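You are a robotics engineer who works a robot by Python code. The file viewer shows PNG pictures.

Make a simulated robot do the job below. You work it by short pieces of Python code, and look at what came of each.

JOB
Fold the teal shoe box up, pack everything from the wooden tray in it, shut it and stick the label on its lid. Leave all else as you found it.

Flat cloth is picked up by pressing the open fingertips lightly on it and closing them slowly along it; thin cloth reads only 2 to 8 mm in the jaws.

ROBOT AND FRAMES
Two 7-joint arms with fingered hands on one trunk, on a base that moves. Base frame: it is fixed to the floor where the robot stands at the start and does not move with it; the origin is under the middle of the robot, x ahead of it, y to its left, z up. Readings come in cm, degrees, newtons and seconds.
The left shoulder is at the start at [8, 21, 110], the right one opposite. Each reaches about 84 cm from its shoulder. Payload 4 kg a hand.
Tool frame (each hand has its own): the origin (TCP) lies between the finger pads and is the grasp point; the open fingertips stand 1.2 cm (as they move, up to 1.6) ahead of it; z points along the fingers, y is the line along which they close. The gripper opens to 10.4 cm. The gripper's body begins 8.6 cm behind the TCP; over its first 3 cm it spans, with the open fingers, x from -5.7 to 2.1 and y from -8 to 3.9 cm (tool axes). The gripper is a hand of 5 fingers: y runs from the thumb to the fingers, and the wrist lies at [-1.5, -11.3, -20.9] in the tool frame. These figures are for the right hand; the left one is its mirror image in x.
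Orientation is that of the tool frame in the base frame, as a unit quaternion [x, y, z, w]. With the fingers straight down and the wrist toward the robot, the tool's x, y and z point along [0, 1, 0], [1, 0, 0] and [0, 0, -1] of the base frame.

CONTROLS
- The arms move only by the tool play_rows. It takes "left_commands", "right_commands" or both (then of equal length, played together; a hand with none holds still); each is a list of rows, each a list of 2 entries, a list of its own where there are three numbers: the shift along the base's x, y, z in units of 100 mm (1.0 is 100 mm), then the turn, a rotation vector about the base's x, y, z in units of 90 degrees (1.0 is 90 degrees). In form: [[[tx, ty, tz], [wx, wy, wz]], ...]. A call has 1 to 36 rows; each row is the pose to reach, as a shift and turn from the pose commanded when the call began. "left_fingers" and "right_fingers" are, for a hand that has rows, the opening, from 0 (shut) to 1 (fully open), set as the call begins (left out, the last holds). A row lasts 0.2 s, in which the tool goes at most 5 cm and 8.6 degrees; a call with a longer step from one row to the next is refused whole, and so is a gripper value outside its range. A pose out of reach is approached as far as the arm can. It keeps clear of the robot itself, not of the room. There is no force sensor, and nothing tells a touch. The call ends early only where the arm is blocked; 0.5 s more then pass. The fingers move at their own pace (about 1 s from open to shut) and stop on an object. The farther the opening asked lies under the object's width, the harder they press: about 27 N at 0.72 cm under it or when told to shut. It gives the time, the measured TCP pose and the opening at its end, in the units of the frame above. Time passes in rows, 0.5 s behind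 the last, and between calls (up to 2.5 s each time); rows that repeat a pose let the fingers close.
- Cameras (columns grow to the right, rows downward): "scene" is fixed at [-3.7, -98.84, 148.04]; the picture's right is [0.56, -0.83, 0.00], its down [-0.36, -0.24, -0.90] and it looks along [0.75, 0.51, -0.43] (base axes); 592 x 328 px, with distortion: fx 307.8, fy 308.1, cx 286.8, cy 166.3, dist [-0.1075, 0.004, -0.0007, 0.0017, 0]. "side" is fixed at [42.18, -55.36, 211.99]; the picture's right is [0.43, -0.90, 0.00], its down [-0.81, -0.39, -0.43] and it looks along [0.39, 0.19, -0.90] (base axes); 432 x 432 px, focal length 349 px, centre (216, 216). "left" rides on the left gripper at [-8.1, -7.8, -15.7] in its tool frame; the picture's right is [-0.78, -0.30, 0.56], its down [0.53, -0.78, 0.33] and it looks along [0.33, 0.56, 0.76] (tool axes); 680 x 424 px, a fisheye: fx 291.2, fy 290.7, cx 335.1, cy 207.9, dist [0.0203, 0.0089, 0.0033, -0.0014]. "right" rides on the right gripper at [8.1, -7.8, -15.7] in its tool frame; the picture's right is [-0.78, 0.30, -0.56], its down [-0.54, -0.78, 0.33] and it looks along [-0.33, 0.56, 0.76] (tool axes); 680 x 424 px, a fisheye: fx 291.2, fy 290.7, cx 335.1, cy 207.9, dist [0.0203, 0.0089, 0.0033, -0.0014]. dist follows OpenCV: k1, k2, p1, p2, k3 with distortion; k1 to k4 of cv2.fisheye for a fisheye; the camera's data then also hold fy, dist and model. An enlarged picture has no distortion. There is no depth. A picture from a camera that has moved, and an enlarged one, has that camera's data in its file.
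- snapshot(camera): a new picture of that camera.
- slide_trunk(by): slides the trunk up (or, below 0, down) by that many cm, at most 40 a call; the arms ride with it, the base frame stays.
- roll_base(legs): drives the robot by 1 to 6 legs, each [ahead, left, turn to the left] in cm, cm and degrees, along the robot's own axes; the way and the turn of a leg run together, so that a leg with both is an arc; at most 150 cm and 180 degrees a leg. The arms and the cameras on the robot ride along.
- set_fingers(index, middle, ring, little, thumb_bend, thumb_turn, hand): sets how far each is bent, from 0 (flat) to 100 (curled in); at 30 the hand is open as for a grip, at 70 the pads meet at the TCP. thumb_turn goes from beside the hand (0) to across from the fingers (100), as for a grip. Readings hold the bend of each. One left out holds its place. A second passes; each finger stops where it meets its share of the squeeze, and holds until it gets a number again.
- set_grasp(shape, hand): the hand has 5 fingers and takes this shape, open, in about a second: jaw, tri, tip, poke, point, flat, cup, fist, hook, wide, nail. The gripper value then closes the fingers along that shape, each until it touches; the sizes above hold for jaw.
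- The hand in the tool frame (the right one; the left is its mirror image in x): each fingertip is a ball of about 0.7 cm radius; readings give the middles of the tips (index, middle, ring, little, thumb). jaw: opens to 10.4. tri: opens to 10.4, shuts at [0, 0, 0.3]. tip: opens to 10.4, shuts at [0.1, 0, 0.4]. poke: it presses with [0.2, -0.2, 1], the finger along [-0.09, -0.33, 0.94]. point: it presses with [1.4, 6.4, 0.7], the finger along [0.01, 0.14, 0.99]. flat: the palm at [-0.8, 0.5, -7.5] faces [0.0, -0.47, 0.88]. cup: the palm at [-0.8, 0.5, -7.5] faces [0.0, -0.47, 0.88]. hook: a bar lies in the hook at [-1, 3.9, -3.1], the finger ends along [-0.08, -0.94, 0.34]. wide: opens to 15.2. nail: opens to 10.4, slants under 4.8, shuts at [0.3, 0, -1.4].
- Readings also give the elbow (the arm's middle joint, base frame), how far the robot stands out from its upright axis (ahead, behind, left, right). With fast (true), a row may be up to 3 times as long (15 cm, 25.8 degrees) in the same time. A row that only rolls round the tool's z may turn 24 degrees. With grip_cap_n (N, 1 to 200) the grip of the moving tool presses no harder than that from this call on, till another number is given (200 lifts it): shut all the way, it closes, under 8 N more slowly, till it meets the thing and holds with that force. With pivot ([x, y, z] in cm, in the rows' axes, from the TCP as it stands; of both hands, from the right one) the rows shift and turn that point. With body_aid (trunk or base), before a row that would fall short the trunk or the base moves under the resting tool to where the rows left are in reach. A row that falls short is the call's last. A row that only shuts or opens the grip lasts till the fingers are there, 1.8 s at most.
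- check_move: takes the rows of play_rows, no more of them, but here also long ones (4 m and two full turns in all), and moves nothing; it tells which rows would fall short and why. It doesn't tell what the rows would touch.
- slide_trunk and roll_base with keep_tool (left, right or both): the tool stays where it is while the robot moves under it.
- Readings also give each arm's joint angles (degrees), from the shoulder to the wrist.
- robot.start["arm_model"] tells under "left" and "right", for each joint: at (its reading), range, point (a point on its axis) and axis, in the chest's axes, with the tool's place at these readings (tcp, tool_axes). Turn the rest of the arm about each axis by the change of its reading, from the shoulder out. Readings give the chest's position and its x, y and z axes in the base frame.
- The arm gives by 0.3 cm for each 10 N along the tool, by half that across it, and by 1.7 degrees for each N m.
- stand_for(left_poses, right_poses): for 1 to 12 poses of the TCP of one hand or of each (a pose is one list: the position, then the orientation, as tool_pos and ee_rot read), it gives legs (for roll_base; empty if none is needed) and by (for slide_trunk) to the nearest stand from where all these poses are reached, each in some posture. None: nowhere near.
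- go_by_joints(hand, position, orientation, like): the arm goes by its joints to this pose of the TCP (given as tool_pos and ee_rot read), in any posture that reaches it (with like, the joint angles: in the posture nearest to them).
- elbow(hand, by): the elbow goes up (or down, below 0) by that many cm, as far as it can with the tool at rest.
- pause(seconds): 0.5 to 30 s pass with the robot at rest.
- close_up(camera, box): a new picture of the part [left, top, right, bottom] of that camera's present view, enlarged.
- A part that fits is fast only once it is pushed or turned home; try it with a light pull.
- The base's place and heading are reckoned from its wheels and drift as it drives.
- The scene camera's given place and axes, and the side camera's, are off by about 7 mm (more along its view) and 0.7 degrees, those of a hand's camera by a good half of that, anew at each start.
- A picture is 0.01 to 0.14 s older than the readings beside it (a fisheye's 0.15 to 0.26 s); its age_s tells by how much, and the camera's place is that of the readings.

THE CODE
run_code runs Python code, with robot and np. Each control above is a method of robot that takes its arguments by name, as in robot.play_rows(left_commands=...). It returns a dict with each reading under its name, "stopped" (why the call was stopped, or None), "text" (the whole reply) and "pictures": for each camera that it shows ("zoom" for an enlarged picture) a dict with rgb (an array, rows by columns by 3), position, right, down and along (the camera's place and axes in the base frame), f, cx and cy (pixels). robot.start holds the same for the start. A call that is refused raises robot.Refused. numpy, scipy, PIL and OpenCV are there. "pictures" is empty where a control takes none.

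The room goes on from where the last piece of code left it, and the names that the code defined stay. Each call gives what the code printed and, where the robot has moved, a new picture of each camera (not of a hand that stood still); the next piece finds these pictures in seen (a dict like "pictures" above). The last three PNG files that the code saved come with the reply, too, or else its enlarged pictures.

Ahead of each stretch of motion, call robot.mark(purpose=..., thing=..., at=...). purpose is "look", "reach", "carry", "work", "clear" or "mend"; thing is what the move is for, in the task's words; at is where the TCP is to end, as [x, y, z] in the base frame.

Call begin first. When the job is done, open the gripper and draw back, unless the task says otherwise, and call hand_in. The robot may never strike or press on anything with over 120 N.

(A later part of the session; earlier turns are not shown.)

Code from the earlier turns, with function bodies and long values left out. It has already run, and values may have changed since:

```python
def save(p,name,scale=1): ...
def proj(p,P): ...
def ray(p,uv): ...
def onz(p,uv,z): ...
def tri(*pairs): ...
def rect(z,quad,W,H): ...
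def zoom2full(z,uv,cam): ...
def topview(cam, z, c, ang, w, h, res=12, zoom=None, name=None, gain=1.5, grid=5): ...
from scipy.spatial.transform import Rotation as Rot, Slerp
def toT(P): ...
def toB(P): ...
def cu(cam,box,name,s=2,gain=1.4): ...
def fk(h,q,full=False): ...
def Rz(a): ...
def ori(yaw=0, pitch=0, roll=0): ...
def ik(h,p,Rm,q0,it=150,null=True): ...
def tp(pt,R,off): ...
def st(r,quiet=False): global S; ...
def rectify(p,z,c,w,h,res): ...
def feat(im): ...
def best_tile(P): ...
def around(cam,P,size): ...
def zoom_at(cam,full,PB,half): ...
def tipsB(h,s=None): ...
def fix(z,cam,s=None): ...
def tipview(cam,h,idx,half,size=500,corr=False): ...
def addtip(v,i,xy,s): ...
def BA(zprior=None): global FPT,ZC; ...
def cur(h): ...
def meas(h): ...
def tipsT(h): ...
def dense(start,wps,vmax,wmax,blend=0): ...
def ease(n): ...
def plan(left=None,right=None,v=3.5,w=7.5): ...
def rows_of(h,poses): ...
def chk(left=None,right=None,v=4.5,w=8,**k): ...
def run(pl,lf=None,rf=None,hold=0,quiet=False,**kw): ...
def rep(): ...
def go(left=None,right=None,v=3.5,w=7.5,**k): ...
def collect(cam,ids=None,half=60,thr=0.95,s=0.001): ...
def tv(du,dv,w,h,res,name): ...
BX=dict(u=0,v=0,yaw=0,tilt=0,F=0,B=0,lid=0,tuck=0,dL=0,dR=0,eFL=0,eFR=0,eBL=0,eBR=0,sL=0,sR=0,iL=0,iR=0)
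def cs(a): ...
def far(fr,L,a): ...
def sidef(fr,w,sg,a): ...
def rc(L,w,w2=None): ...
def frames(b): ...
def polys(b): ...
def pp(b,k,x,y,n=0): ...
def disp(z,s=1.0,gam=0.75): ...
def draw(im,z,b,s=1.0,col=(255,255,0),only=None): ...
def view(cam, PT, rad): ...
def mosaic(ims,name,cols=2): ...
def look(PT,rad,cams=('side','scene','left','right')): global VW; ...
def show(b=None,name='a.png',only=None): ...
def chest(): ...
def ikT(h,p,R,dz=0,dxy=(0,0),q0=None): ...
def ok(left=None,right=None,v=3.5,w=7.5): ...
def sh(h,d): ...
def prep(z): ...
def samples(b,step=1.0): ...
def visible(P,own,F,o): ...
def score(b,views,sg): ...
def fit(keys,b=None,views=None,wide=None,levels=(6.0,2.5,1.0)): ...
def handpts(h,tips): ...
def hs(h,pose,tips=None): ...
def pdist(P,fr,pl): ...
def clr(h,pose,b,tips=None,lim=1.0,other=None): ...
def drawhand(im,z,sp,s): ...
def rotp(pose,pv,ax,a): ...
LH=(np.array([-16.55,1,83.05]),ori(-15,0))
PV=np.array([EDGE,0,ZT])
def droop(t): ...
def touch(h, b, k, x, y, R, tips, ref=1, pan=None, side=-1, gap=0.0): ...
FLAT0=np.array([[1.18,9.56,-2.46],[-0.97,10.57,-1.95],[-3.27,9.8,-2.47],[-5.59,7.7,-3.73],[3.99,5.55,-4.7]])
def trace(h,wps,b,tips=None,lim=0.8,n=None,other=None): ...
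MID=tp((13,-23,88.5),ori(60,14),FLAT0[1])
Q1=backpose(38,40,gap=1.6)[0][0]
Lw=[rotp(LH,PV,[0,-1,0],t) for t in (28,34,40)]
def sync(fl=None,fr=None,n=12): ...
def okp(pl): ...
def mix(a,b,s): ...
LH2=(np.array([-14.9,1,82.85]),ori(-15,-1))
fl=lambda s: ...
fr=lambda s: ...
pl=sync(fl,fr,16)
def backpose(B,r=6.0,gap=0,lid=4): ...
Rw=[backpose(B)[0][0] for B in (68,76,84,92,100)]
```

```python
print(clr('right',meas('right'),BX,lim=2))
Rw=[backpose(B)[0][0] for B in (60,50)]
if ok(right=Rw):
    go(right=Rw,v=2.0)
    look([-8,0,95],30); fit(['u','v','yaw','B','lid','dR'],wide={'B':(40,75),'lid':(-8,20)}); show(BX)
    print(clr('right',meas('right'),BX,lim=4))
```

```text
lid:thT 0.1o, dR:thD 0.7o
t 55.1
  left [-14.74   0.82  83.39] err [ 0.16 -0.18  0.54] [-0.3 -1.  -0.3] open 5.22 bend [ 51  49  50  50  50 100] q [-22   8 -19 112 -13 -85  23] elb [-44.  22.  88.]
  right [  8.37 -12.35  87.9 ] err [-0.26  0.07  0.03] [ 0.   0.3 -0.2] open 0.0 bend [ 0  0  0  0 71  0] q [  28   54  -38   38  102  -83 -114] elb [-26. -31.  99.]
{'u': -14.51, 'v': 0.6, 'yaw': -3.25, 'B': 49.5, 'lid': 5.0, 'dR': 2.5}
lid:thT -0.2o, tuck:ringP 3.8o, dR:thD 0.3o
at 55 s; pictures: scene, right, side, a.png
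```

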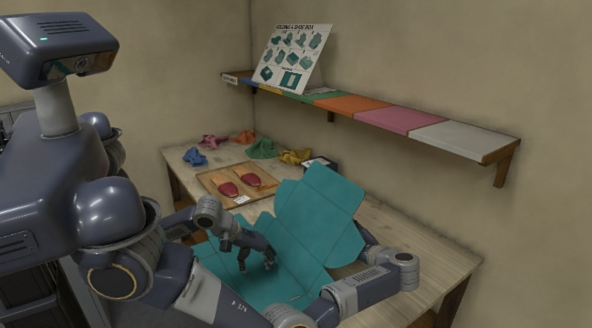

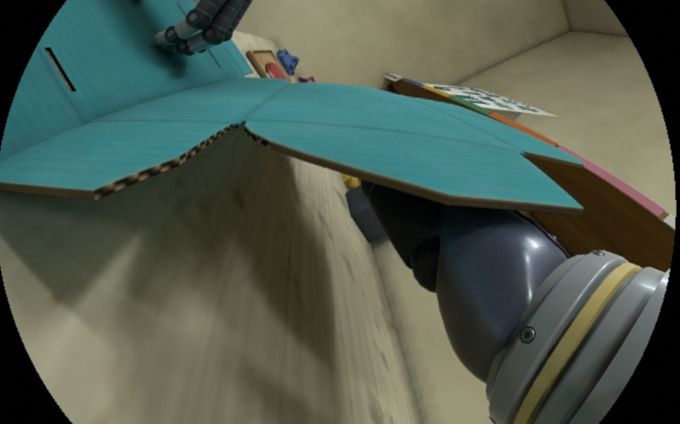

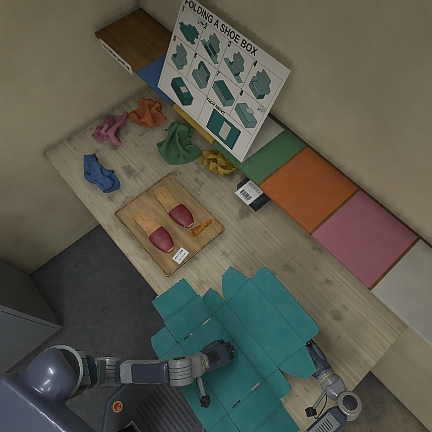

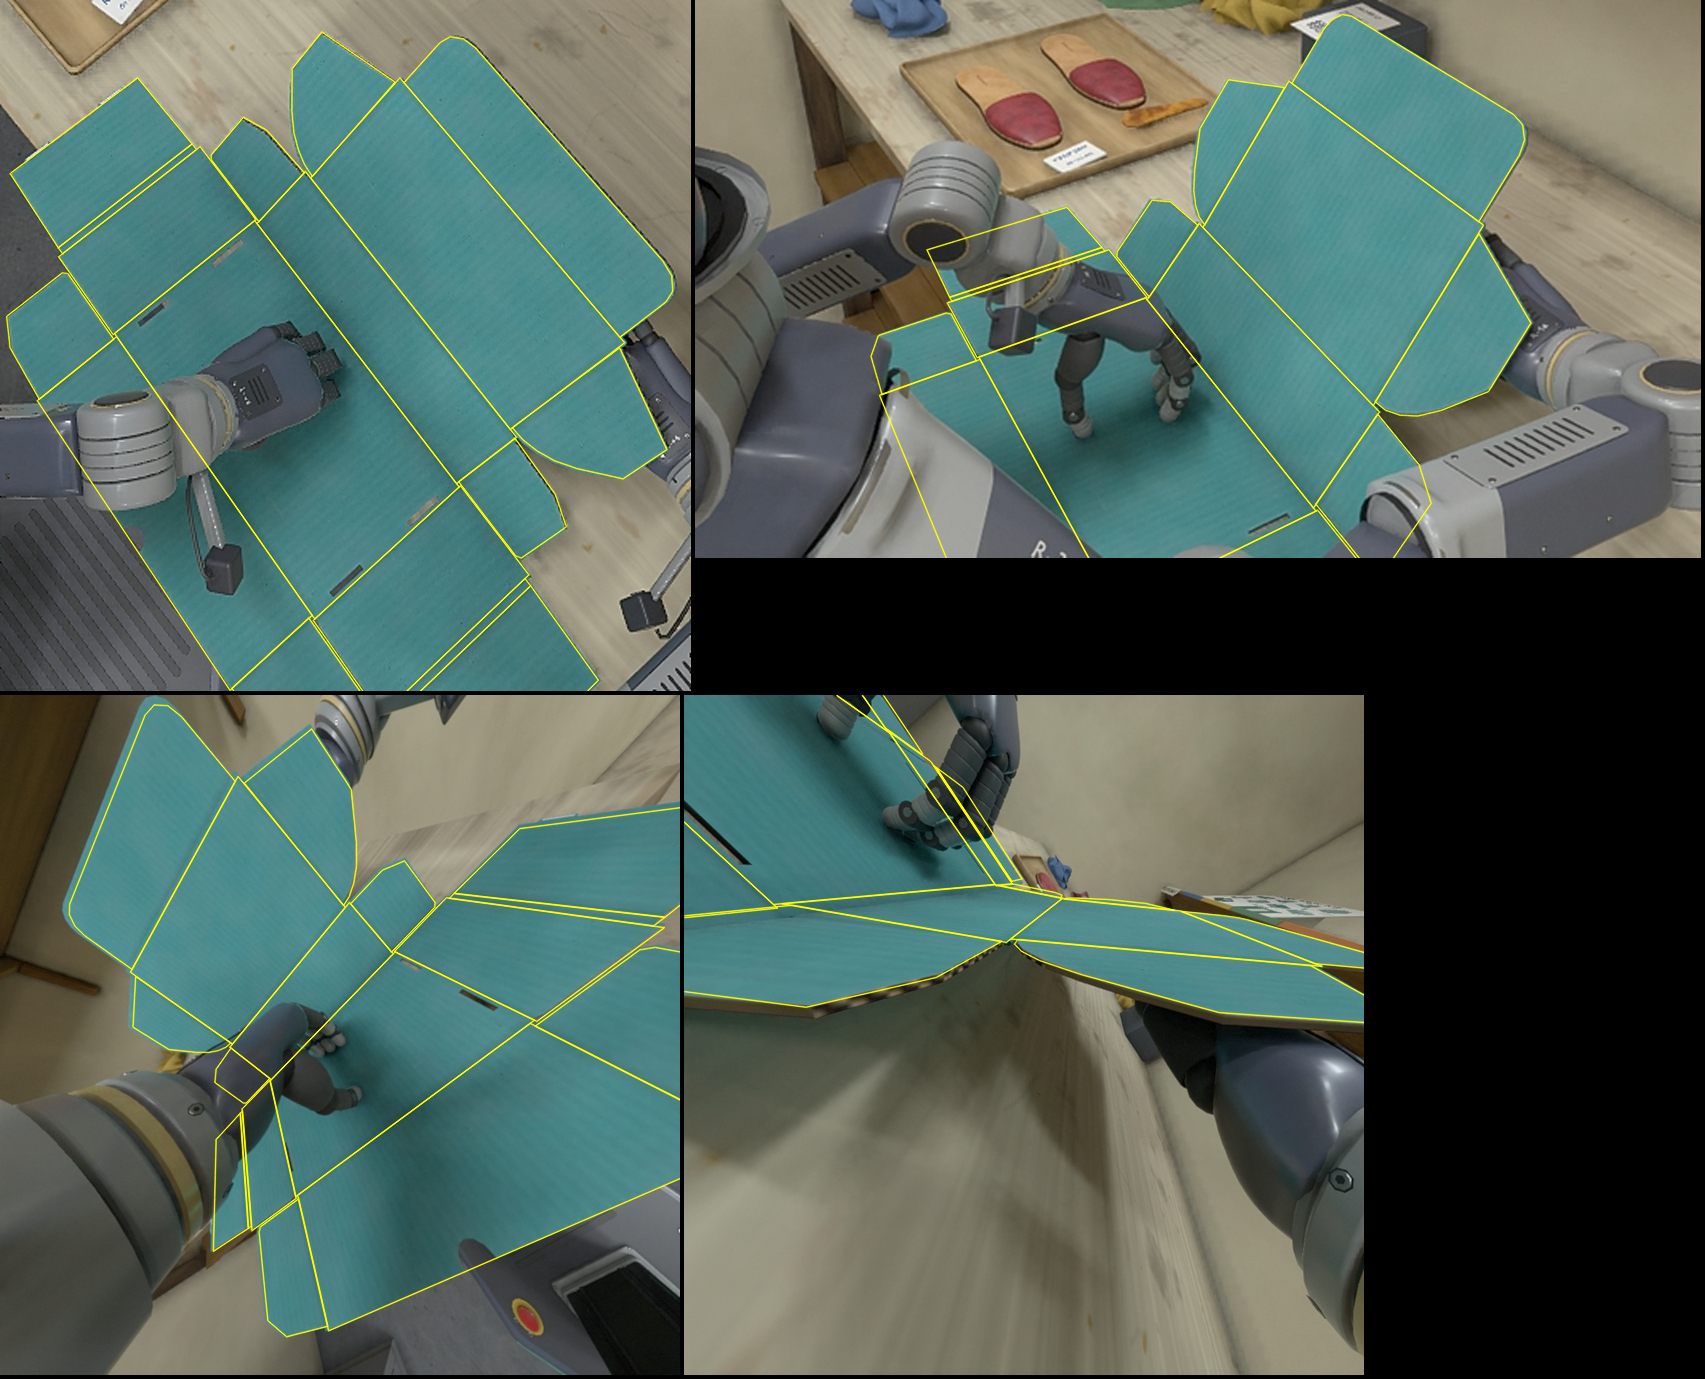

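```python
def lowpose(B):
    b={**BX,'B':B,'lid':3,'dR':0}; f=np.clip((50-B)/20,0,1)
    return touch('right',b,'lid',6+3*f,-9.5,ori(86-14*f,33-5*f,-21+6*f),FLAT0,ref=4,pan=['B','lid','dR','eBR']),b
for B in (45,40,35,30,25,20):
    (q,nm),b=lowpose(B); qq,e,mg,pts=ikT('right',*q); print(B,nm,q[0],clr('right',q,b,FLAT0,1.5),np.round(qq),round(e,1))
Rw=[lowpose(B)[0][0] for B in (42,35,28)]
if ok(right=Rw):
    robot.mark(purpose='clear',thing='teal shoe box',at=toB(Rw[-1][0]).tolist())
    go(right=Rw,v=2.0)
    look([-6,0,92],30); fit(['u','v','yaw','B','lid','dR'],wide={'B':(20,55),'lid':(-8,20)}); fit(['B','lid','tuck'],levels=(2.5,1.0)); show(BX)
    print(clr('right',meas('right'),BX,lim=4))
```

```text
45 palm [ 10.23 -13.01  86.92] lid:thD 0.6o, dR:palm 0.0o [  23.   55.  -27.   33.   93.  -82. -113.] 0.0
40 palm [ 11.81 -13.59  85.63] lid:thD 1.4o, dR:palm 0.0o [  21.   56.  -23.   28.   89.  -79. -113.] 0.0
35 palm [ 13.19 -14.11  84.15] dR:palm 0.0o [  19.   57.  -20.   23.   86.  -76. -114.] 0.0
30 palm [ 14.34 -14.59  82.51] dR:palm 0.0o [  17.   59.  -16.   18.   83.  -73. -114.] 0.0
25 palm [ 14.86 -14.62  80.87] dR:palm 0.0o [  15.   64.   -9.    5.   79.  -72. -122.] 0.0
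20 palm [ 15.21 -14.64  79.21] dR:palm 0.0o [  14.   66.   -6.    2.   78.  -71. -127.] 9.3
t 56.9
  left [-14.75   0.79  83.45] err [ 0.15 -0.21  0.6 ] [-0.2 -1.1 -0. ] open 5.18 bend [ 51  51  50  50  50 100] q [-22   8 -19 112 -13 -85  23] elb [-44.  23.  88.]
  right [ 14.33 -14.52  81.81] err [-0.23  0.08 -0.05] [ 0.  -0.2 -0.2] open 0.0 bend [ 0  0  0  0 32  0] q [  20   59  -34   18  100  -70 -115] elb [-23. -29. 101.]
{'u': -14.36, 'v': 0.49, 'yaw': -3.03, 'B': 32.0, 'lid': 3.38, 'dR': 2.62}
{'B': 32.0, 'lid': 3.38, 'tuck': -0.62}
lid:thB 3.6o, eBR:cam 3.8i, dR:palm 1.4o
at 57 s; pictures: scene, right, side, a.png
```

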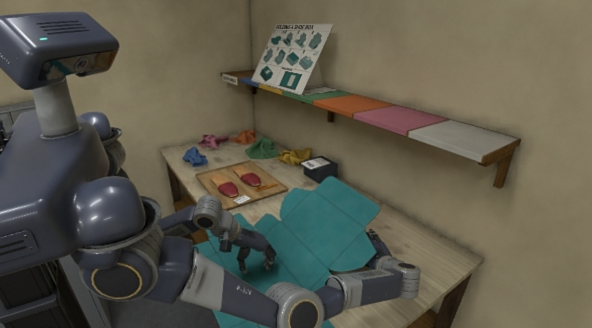

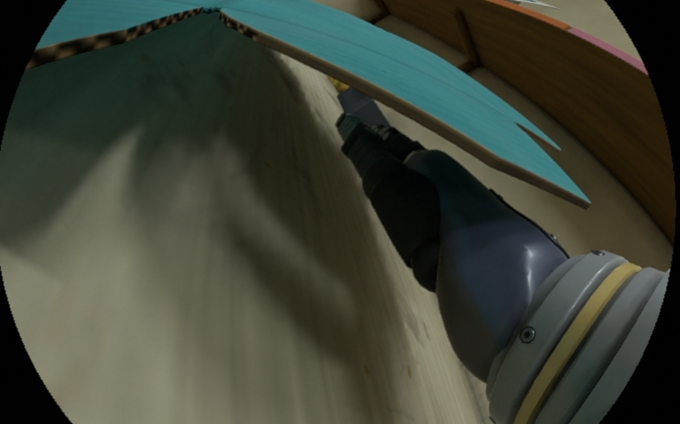

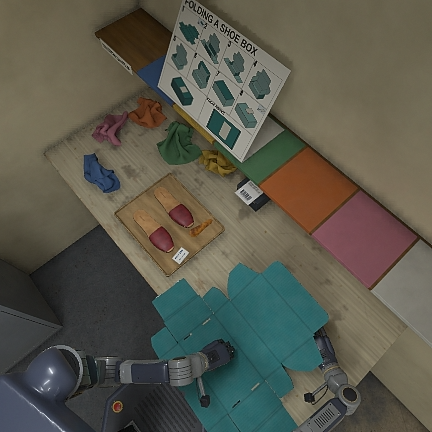

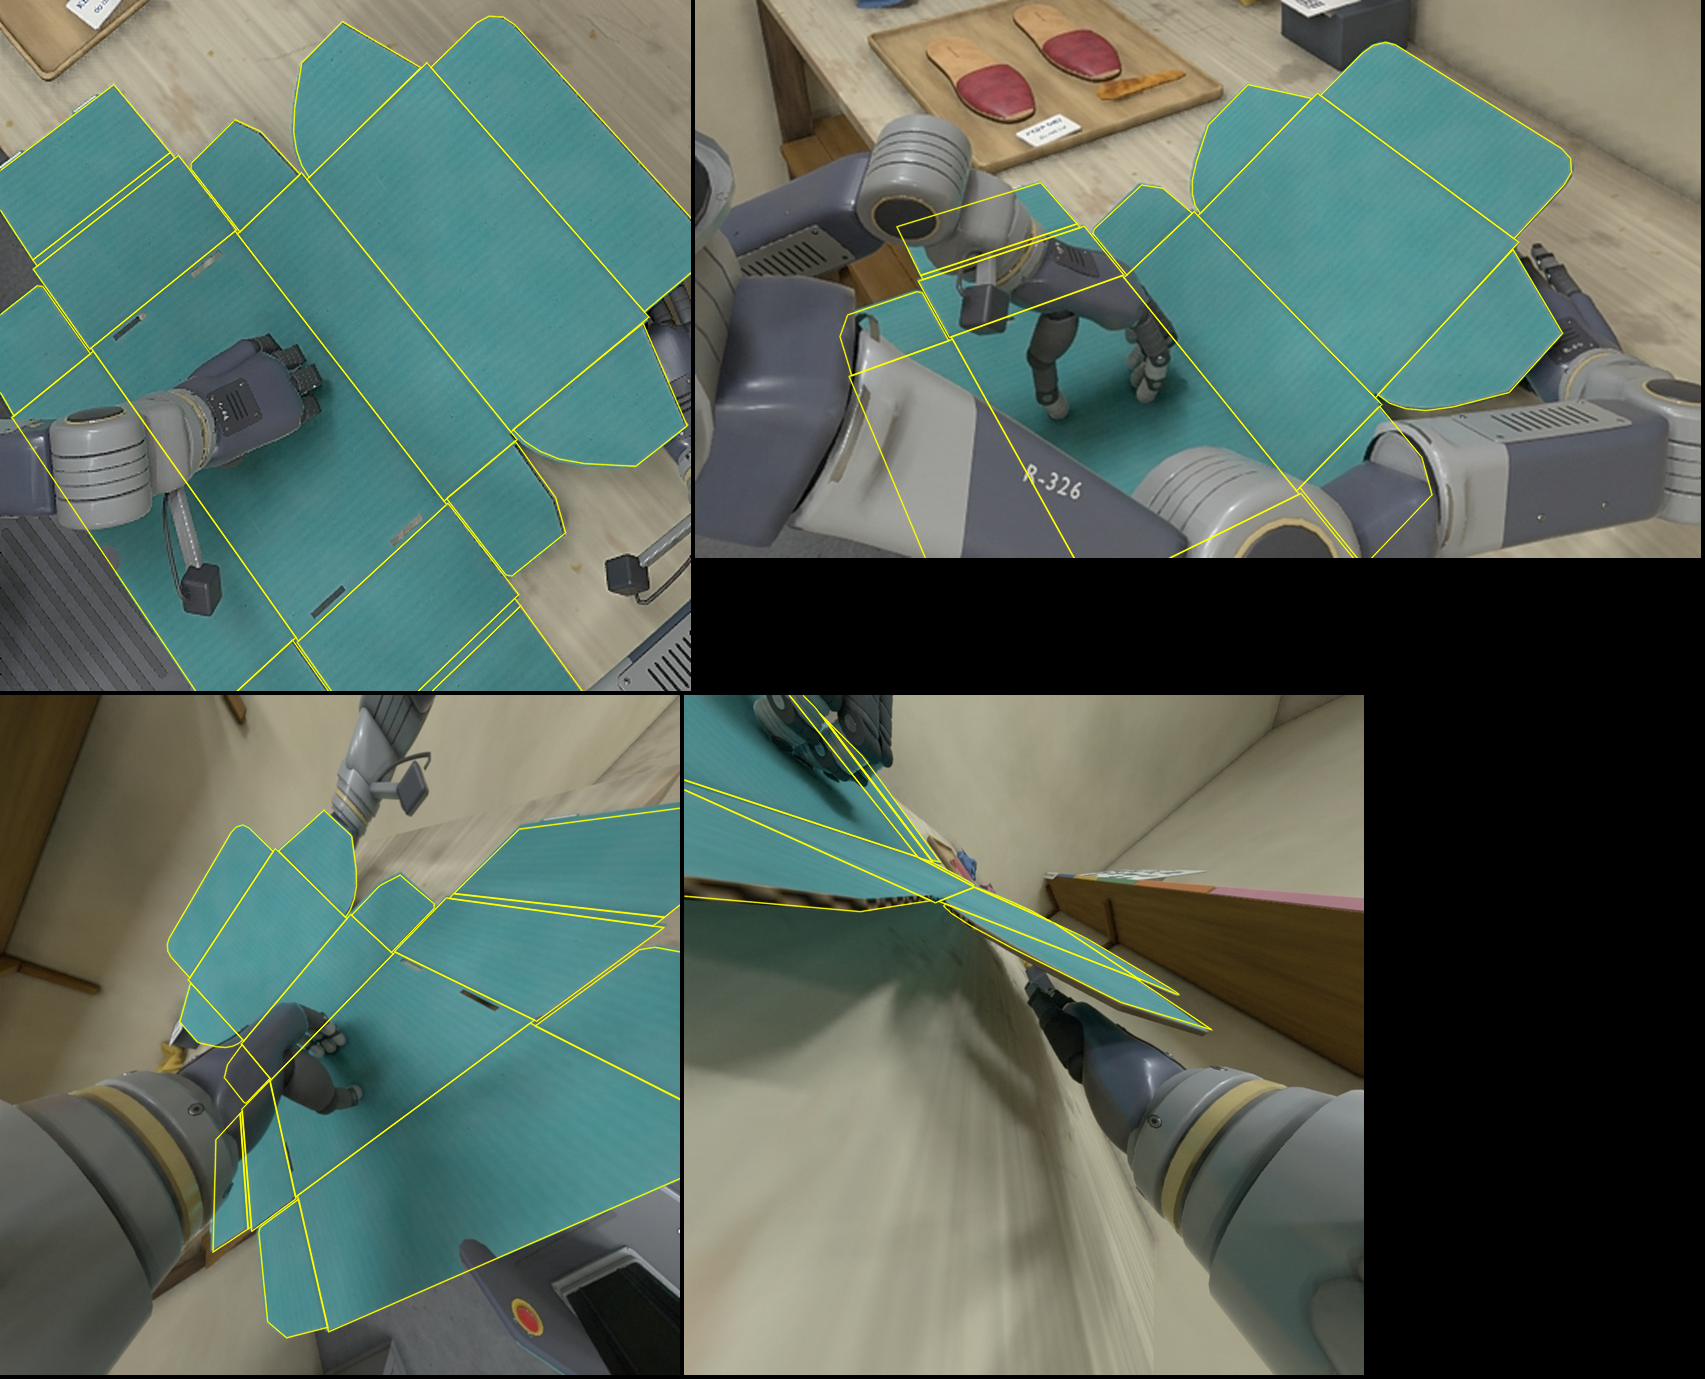

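```python
FLATL=FLAT0*[-1,1,1]
RL=ori(-12,14)
b1={**BX,'u':-11.5,'yaw':0,'v':0.5}
LF=tp((-11.3,-1,82.6),RL,FLATL[1])
print(clr('left',LF,b1,FLATL),np.round(ikT('left',*LF)[0]))
def backpose(B,bb=None,gap=0,lid=4):
    b={**(bb or BX),'B':B,'lid':lid,'dR':0}
    yaw=np.interp(B,[30,50,90,150],[74,86,93,90]); pit=np.interp(B,[30,50,90,150],[28,33,25,8]); rol=np.interp(B,[30,50,90,150],[-15,-21,-8,22]); r=np.interp(B,[30,50,90,150],[8,6,4.5,2.5])
    return touch('right',b,'lid',r,-9.5,ori(yaw,pit,rol),FLAT0,ref=4,pan=['B','lid','dR','eBR'],gap=gap),b
for B in (35,50,70,90,110,125,135,145,150,155):
    (q,nm),b=backpose(B,b1); qq,e,mg,pts=ikT('right',*q)
    print(B,nm,q[0],'|',clr('right',q,b,FLAT0,other=hs('left',LF,FLATL)),'| L',clr('left',LF,b,FLATL),np.round(qq),round(e,1))
```

```text
base:midT -0.3i, table:midT -0.1 [-24. -17. -29. 112. -43. -59.  46.]
35 palm [ 16.35 -12.78  83.7 ] | dR:palm 0.0o | L base:midT -0.3i, table:midT -0.1 [  12.   77.   -6.    2.   79.  -74. -133.] 3.2
50 palm [ 12.32 -11.52  87.78] | lid:thD 0.1o, dR:palm 0.0o | L base:midT -0.3i, table:midT -0.1 [  16.   64.  -16.   15.   87.  -86. -123.] 0.0
70 thT [  7.21 -11.62  89.31] | lid:thT 0.0o, dR:thB 0.3o | L base:midT -0.3i, table:midT -0.1 [  26.   57.  -38.   39.   98.  -86. -104.] 0.0
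90 thT [  2.06 -11.78  89.19] | lid:thT -0.0o, dR:thD 0.6o | L base:midT -0.3i, table:midT -0.1 [ 35.  56. -52.  52. 103. -87. -94.] 0.0
110 thT [ -3.3  -12.55  87.59] | lid:thT 0.0o, dR:thD 0.7o | L base:midT -0.3i, table:midT -0.1 [ 44.  55. -65.  63. 104. -85. -80.] 0.0
125 thT [ -6.8  -13.07  85.71] | lid:thT 0.0o, dR:thD 0.8o | L base:midT -0.3i, table:midT -0.1 [ 47.  56. -72.  67. 104. -86. -73.] 0.0
135 thT [ -8.78 -13.39  84.23] | B:indT 0.2o, lid:thT -0.0o, dR:thD 0.9o | L base:midT -0.3i, table:midT -0.1 [ 48.  56. -76.  68. 104. -86. -70.] 0.0
145 indT [-10.01 -13.7   83.33] | B:indT 0.0o, lid:indT 0.1o | L base:midT -0.3i, table:midT -0.1 [ 47.  57. -79.  66. 105. -88. -67.] 0.0
150 midT [-10.53 -13.84  83.02] | B:midT 0.0o, lid:indT 0.1o | L base:midT -0.3i, tuck:wrist -0.2i, table:midT -0.1 [ 46.  58. -80.  65. 106. -89. -66.] 0.0
155 midT [-10.98 -13.84  82.66] | B:midT 0.0o, lid:indT 0.3o | L base:midT -0.3i, lid:palm 0.9i, tuck:flange -2.7i, table:midT -0.1 [ 47.  57. -80.  66. 105. -88. -66.] 0.0
at 57 s; pictures: none, as the robot has not moved
```

```python
robot.mark(purpose='work',thing='teal shoe box',at=toB(LF[0]).tolist())
go(left=[(cur('left')[0]+[-1,-1.5,3.0],ori(-14,6))],v=2.5,quiet=True)
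st(robot.set_grasp(shape='flat',hand='left'),True)
# middle fingertip into the crease, right of centre so the blank also turns back square
foot=pp(BX,'B',0,-5.0); print(foot)
c=foot+[-0.25,0,0]; c[2]=82.85
Lw=[tp(c+[-1.5,0,1.2],RL,FLATL[1]),tp(c+[-0.3,0,0.15],RL,FLATL[1]),tp(c+[3.1,0,0.1],RL,FLATL[1])]
if ok(Lw):
    go(Lw,v=1.8); print(tipsT('left'),S['left_fingertips'])
    look([-4,0,90],30); fit(['u','v','yaw','B','lid'],wide={'u':(-15,-10),'yaw':(-5,5),'B':(20,50)}); show(BX)
```

```text
[-6.74 -4.92 82.12]
t 61.8
  left [-13.65  -3.83  78.43] err [ 0.01  0.   -0.07] [-0.2 -0.5  0. ] open 9.58 bend [ 1  0  0  1 70  0] q [-27   0 -25 101 -34 -62  45] elb [-48.  24.  88.]
  right [ 14.36 -14.62  81.88] err [-0.2  -0.01  0.02] [ 0.  -0.  -0.1] open 0.0 bend [ 0  0  0  0 32  0] q [  20   59  -34   18  100  -70 -115] elb [-23. -29. 101.]
[[ -5.38  -6.8   83.24]
 [ -3.79  -4.73  82.96]
 [ -4.46  -2.56  83.13]
 [ -6.32   0.26  83.69]
 [-10.31  -8.72  84.41]] [[-1.2, 9.63, -2.48], [1.15, 10.65, -1.93], [3.14, 9.62, -2.37], [5.51, 7.44, -3.52], [-4.1, 5.64, -4.71]]
{'u': -12.0, 'v': -0.45, 'yaw': 3.14, 'B': 34.12, 'lid': 1.25}
at 62 s; pictures: scene, left, side, a.png
```

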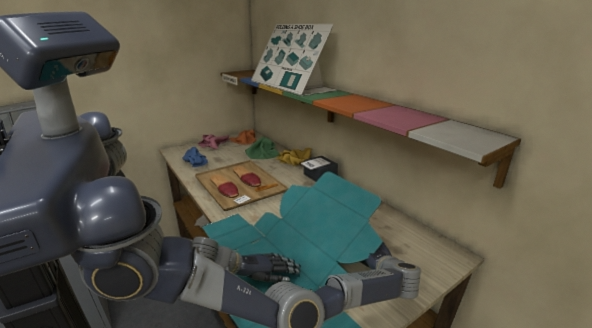

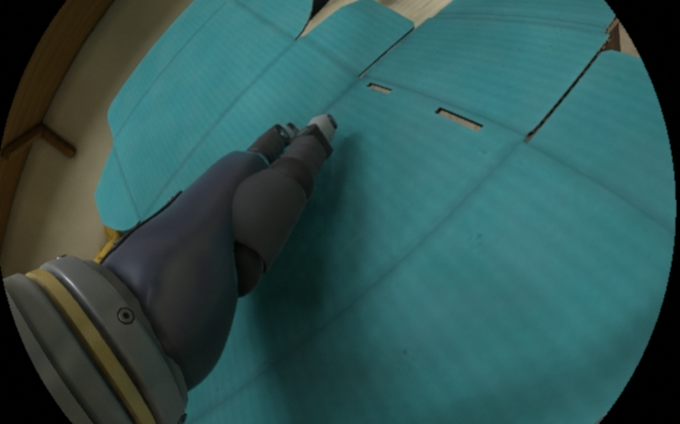

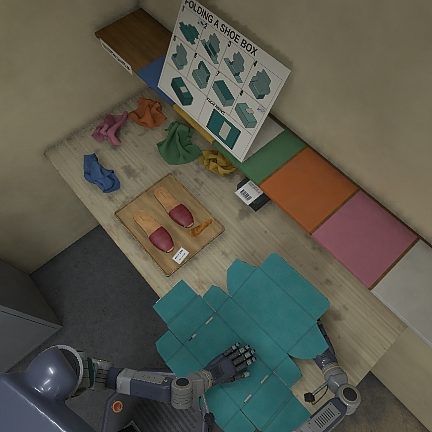

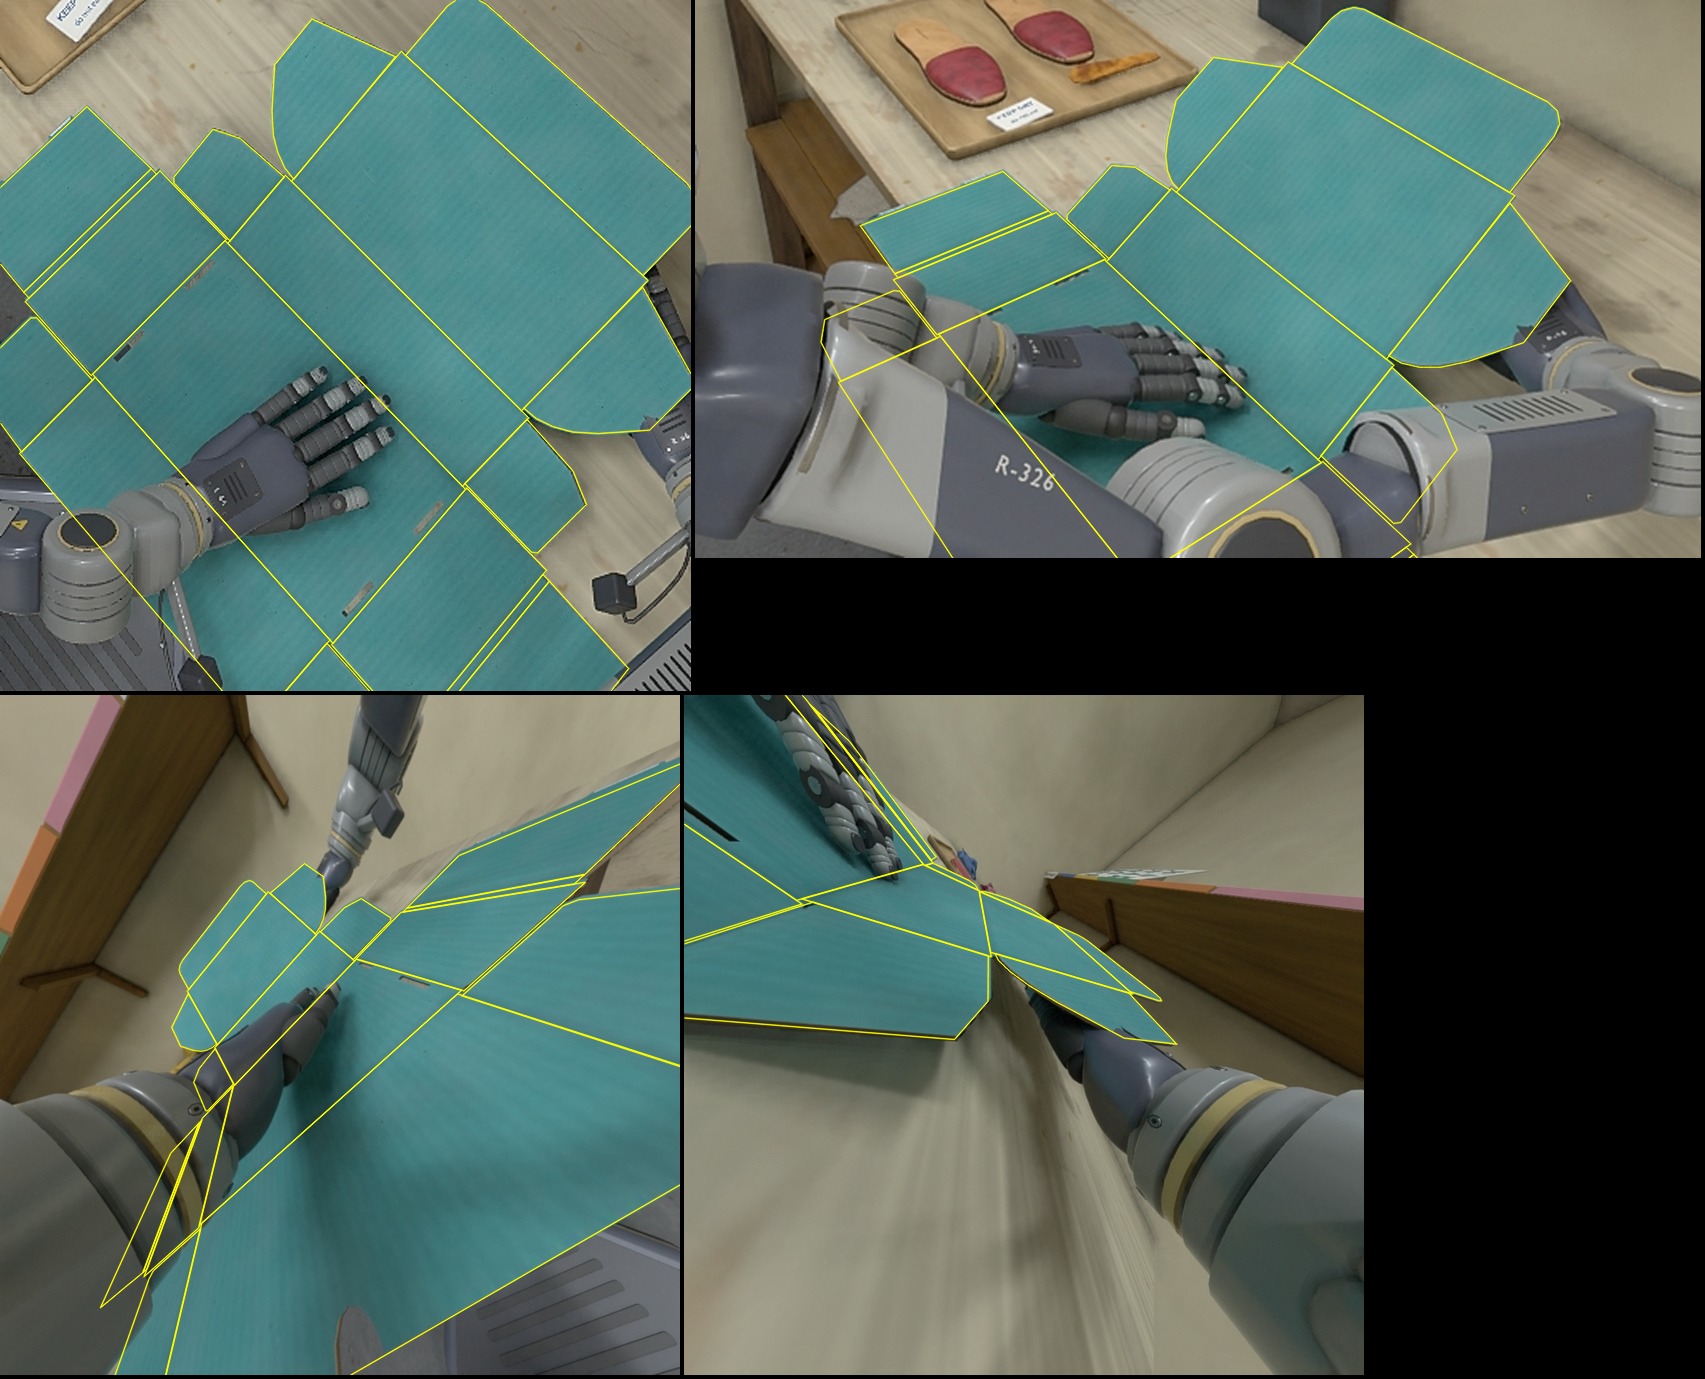

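```python
LF=tp((-12.2,-1,82.45),RL,FLATL[1])
robot.mark(purpose='work',thing='teal shoe box',at=toB(LF[0]).tolist())
go([sh('left',[-1.5,0.5,0.9]),(LF[0]+[0,0,1.4],RL),LF],v=2.5); print(tipsT('left'))
def backpose(B,bb=None,gap=0,lid=4):
    b={**(bb or BX),'B':B,'lid':lid,'dR':0}
    yaw=np.interp(B,[30,50,90,150],[72,82,94,92]); pit=np.interp(B,[30,50,90,150],[28,31,25,8]); rol=np.interp(B,[30,50,90,150],[-15,-21,-8,22]); r=np.interp(B,[30,50,90,150],[7,6,4.5,2.5])
    return touch('right',b,'lid',r,-9.5,ori(yaw,pit,rol),FLAT0,ref=4,pan=['B','lid','dR','eBR'],gap=gap),b
Rw=[backpose(B)[0][0] for B in (42,52,62,75,90)]
if ok(right=Rw):
    go(right=Rw,v=2.0)
    BX['B']=90; look([-8,0,95],30,('side','left','right')); fit(['u','v','yaw','B','lid','dR'],wide={'B':(75,100),'u':(-14,-10),'yaw':(-3,6)}); show(BX)
```

```text
t 63.5
  left [-22.15   0.12  78.07] err [-0.18  0.03  0.07] [-0.2 -0.5 -0.1] open 9.58 bend [ 1  0  0  1 70  0] q [-30 -18 -26 113 -45 -59  50] elb [-56.  29.  90.]
  right [ 14.35 -14.6   81.91] err [-0.22  0.    0.05] [ 0.  -0.2 -0.1] open 0.0 bend [ 0  0  0  0 32  0] q [  20   59  -34   18  100  -70 -115] elb [-23. -29. 101.]
[[-13.89  -2.87  82.88]
 [-12.37  -1.    82.77]
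 [-12.85   1.41  82.82]
 [-14.81   4.19  83.33]
 [-18.82  -4.78  84.05]]
t 66.2
  left [-22.16   0.11  78.08] err [-0.19  0.03  0.08] [-0.2 -0.9 -0.2] open 9.58 bend [ 1  0  0  1 70  0] q [-30 -18 -26 113 -45 -59  50] elb [-56.  29.  90.]
  right [  1.96 -12.22  89.19] err [-0.15 -0.05  0.  ] [ 0.   0.  -0.2] open 0.0 bend [ 0  0  0  0 71  0] q [ 32  54 -44  52  96 -91 -93] elb [-27. -33.  99.]
{'u': -12.23, 'v': -0.44, 'yaw': 1.9, 'B': 91.0, 'lid': -0.25, 'dR': 1.38}
at 66 s; pictures: scene, right, left, side, a.png
```

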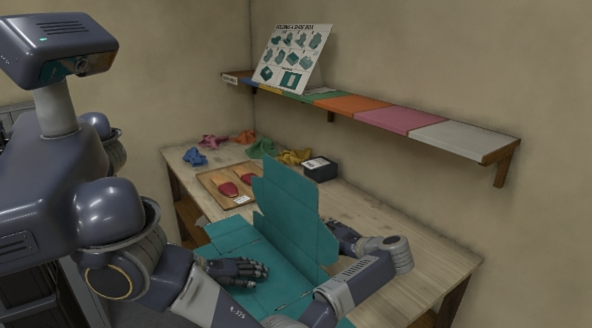

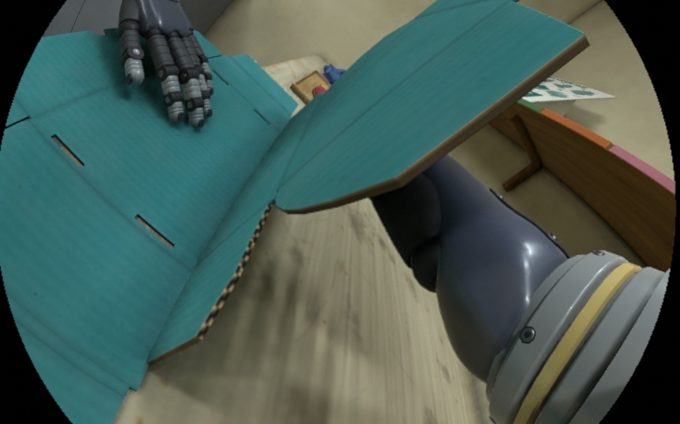

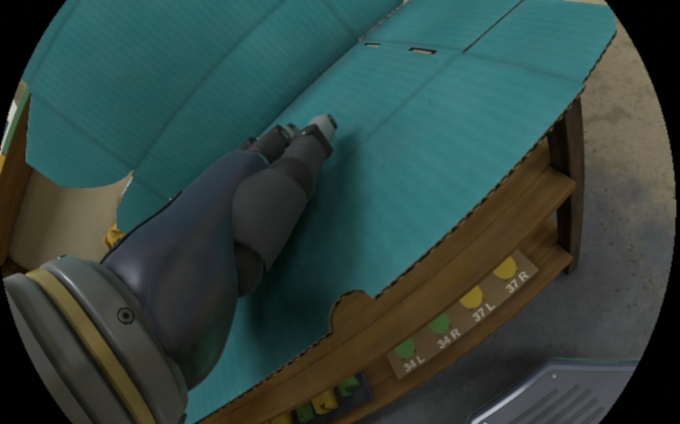

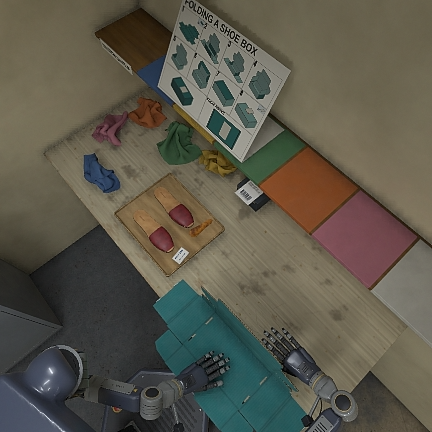

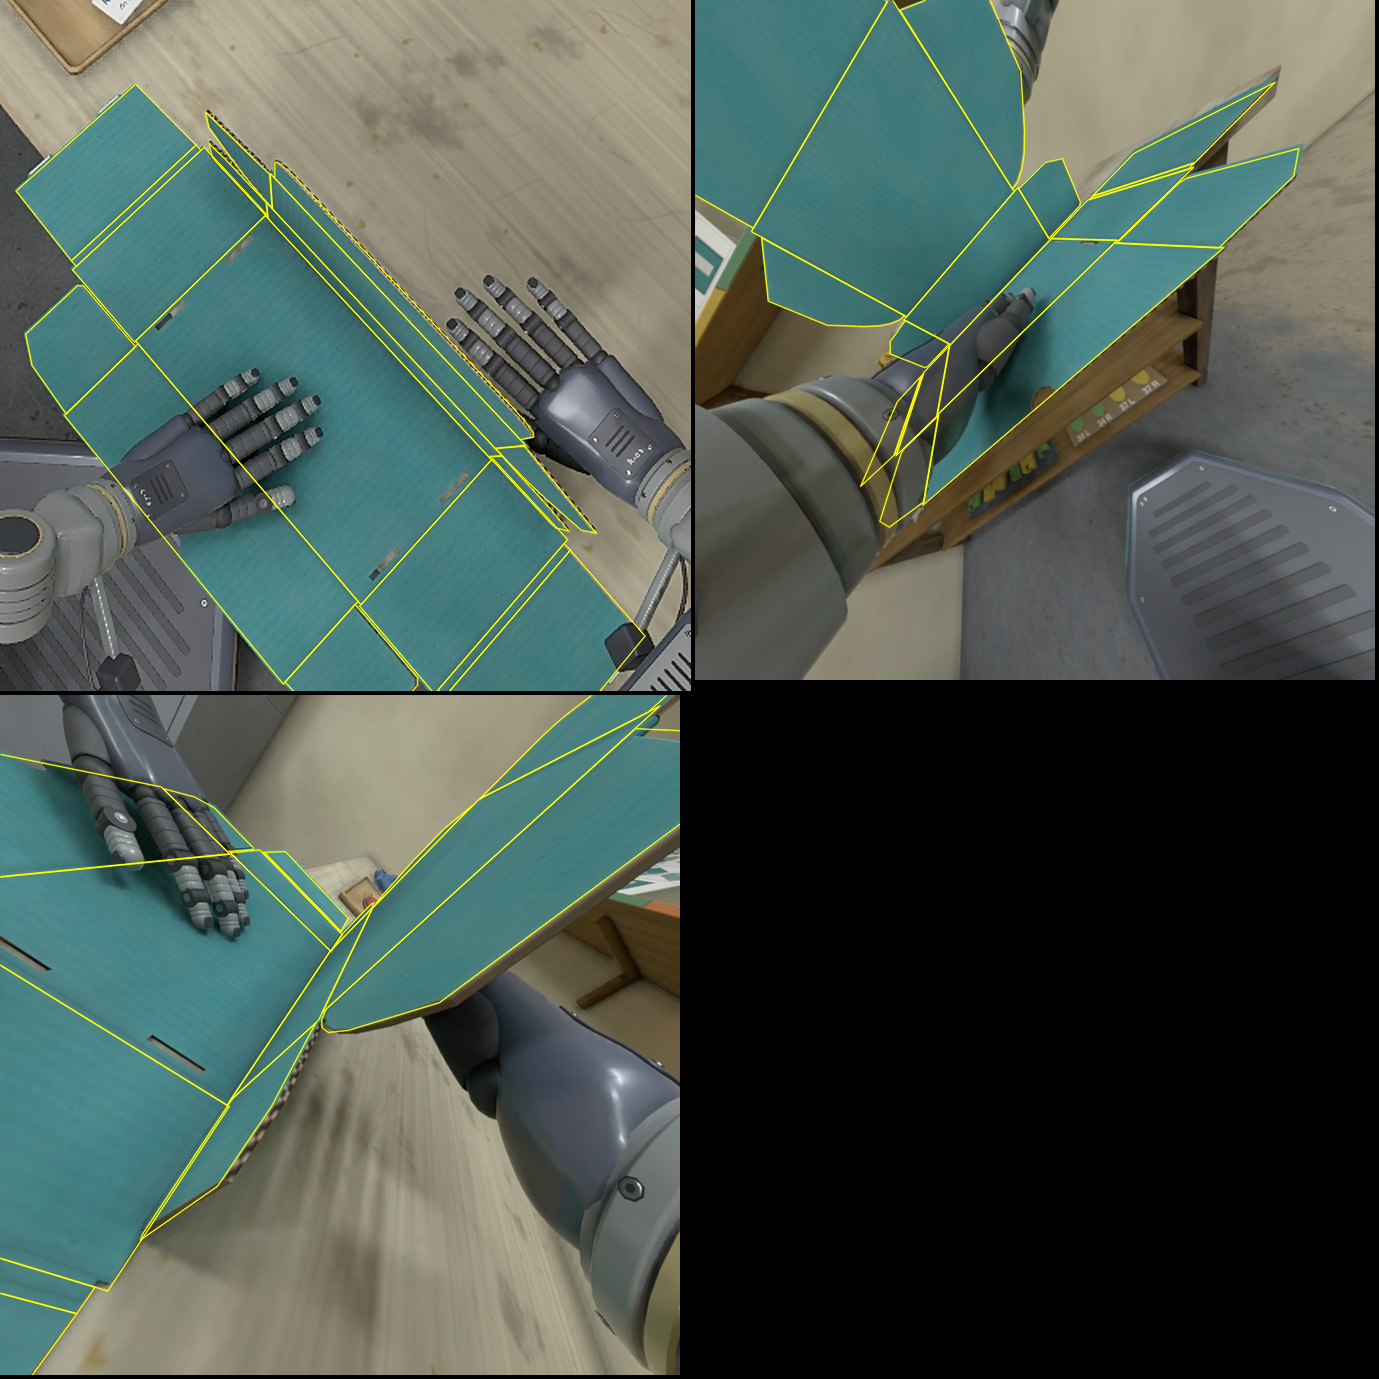

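```python
Rw=[backpose(B,lid=2)[0][0] for B in (100,112,124,136,147)]
Lw=[sh('left',[0,0,-0.35])]*5
Lw=[sh('left',[0,0,-0.35])]
pl=plan(None,Rw,v=1.6); p0=cur('left'); n=len(pl['right']); pl['left']=[(p0[0]+[0,0,-0.35*min(1,(i+1)/2)],p0[1]) for i in range(n)]
if okp(pl):
    robot.mark(purpose='work',thing='teal shoe box',at=toB(Rw[-1][0]).tolist())
    run(pl,hold=5)
    BX['B']=145; look([-14,0,90],28); fit(['u','v','yaw','B','lid','dR'],wide={'B':(125,155),'lid':(-5,20),'u':(-14,-10),'yaw':(-3,6)}); show(BX)
```

```text
t 69.9
  left [-21.94   0.15  77.96] err [0.04 0.07 0.31] [-0.5 -1.6 -0. ] open 9.58 bend [ 0  0  0  1 70  0] q [-30 -18 -26 113 -46 -58  51] elb [-56.  29.  90.]
  right [-10.39 -14.4   83.65] err [0.03 0.23 0.5 ] [ 1.3  0.5 -0.8] open 0.0 bend [ 0  0  0  0 33  3] q [  41   46  -55   66   87 -102  -66] elb [-31. -34.  96.]
{'u': -12.24, 'v': -0.38, 'yaw': 1.46, 'B': 142.5, 'lid': 1.0, 'dR': -1.25}
at 70 s; pictures: scene, right, side, a.png
```

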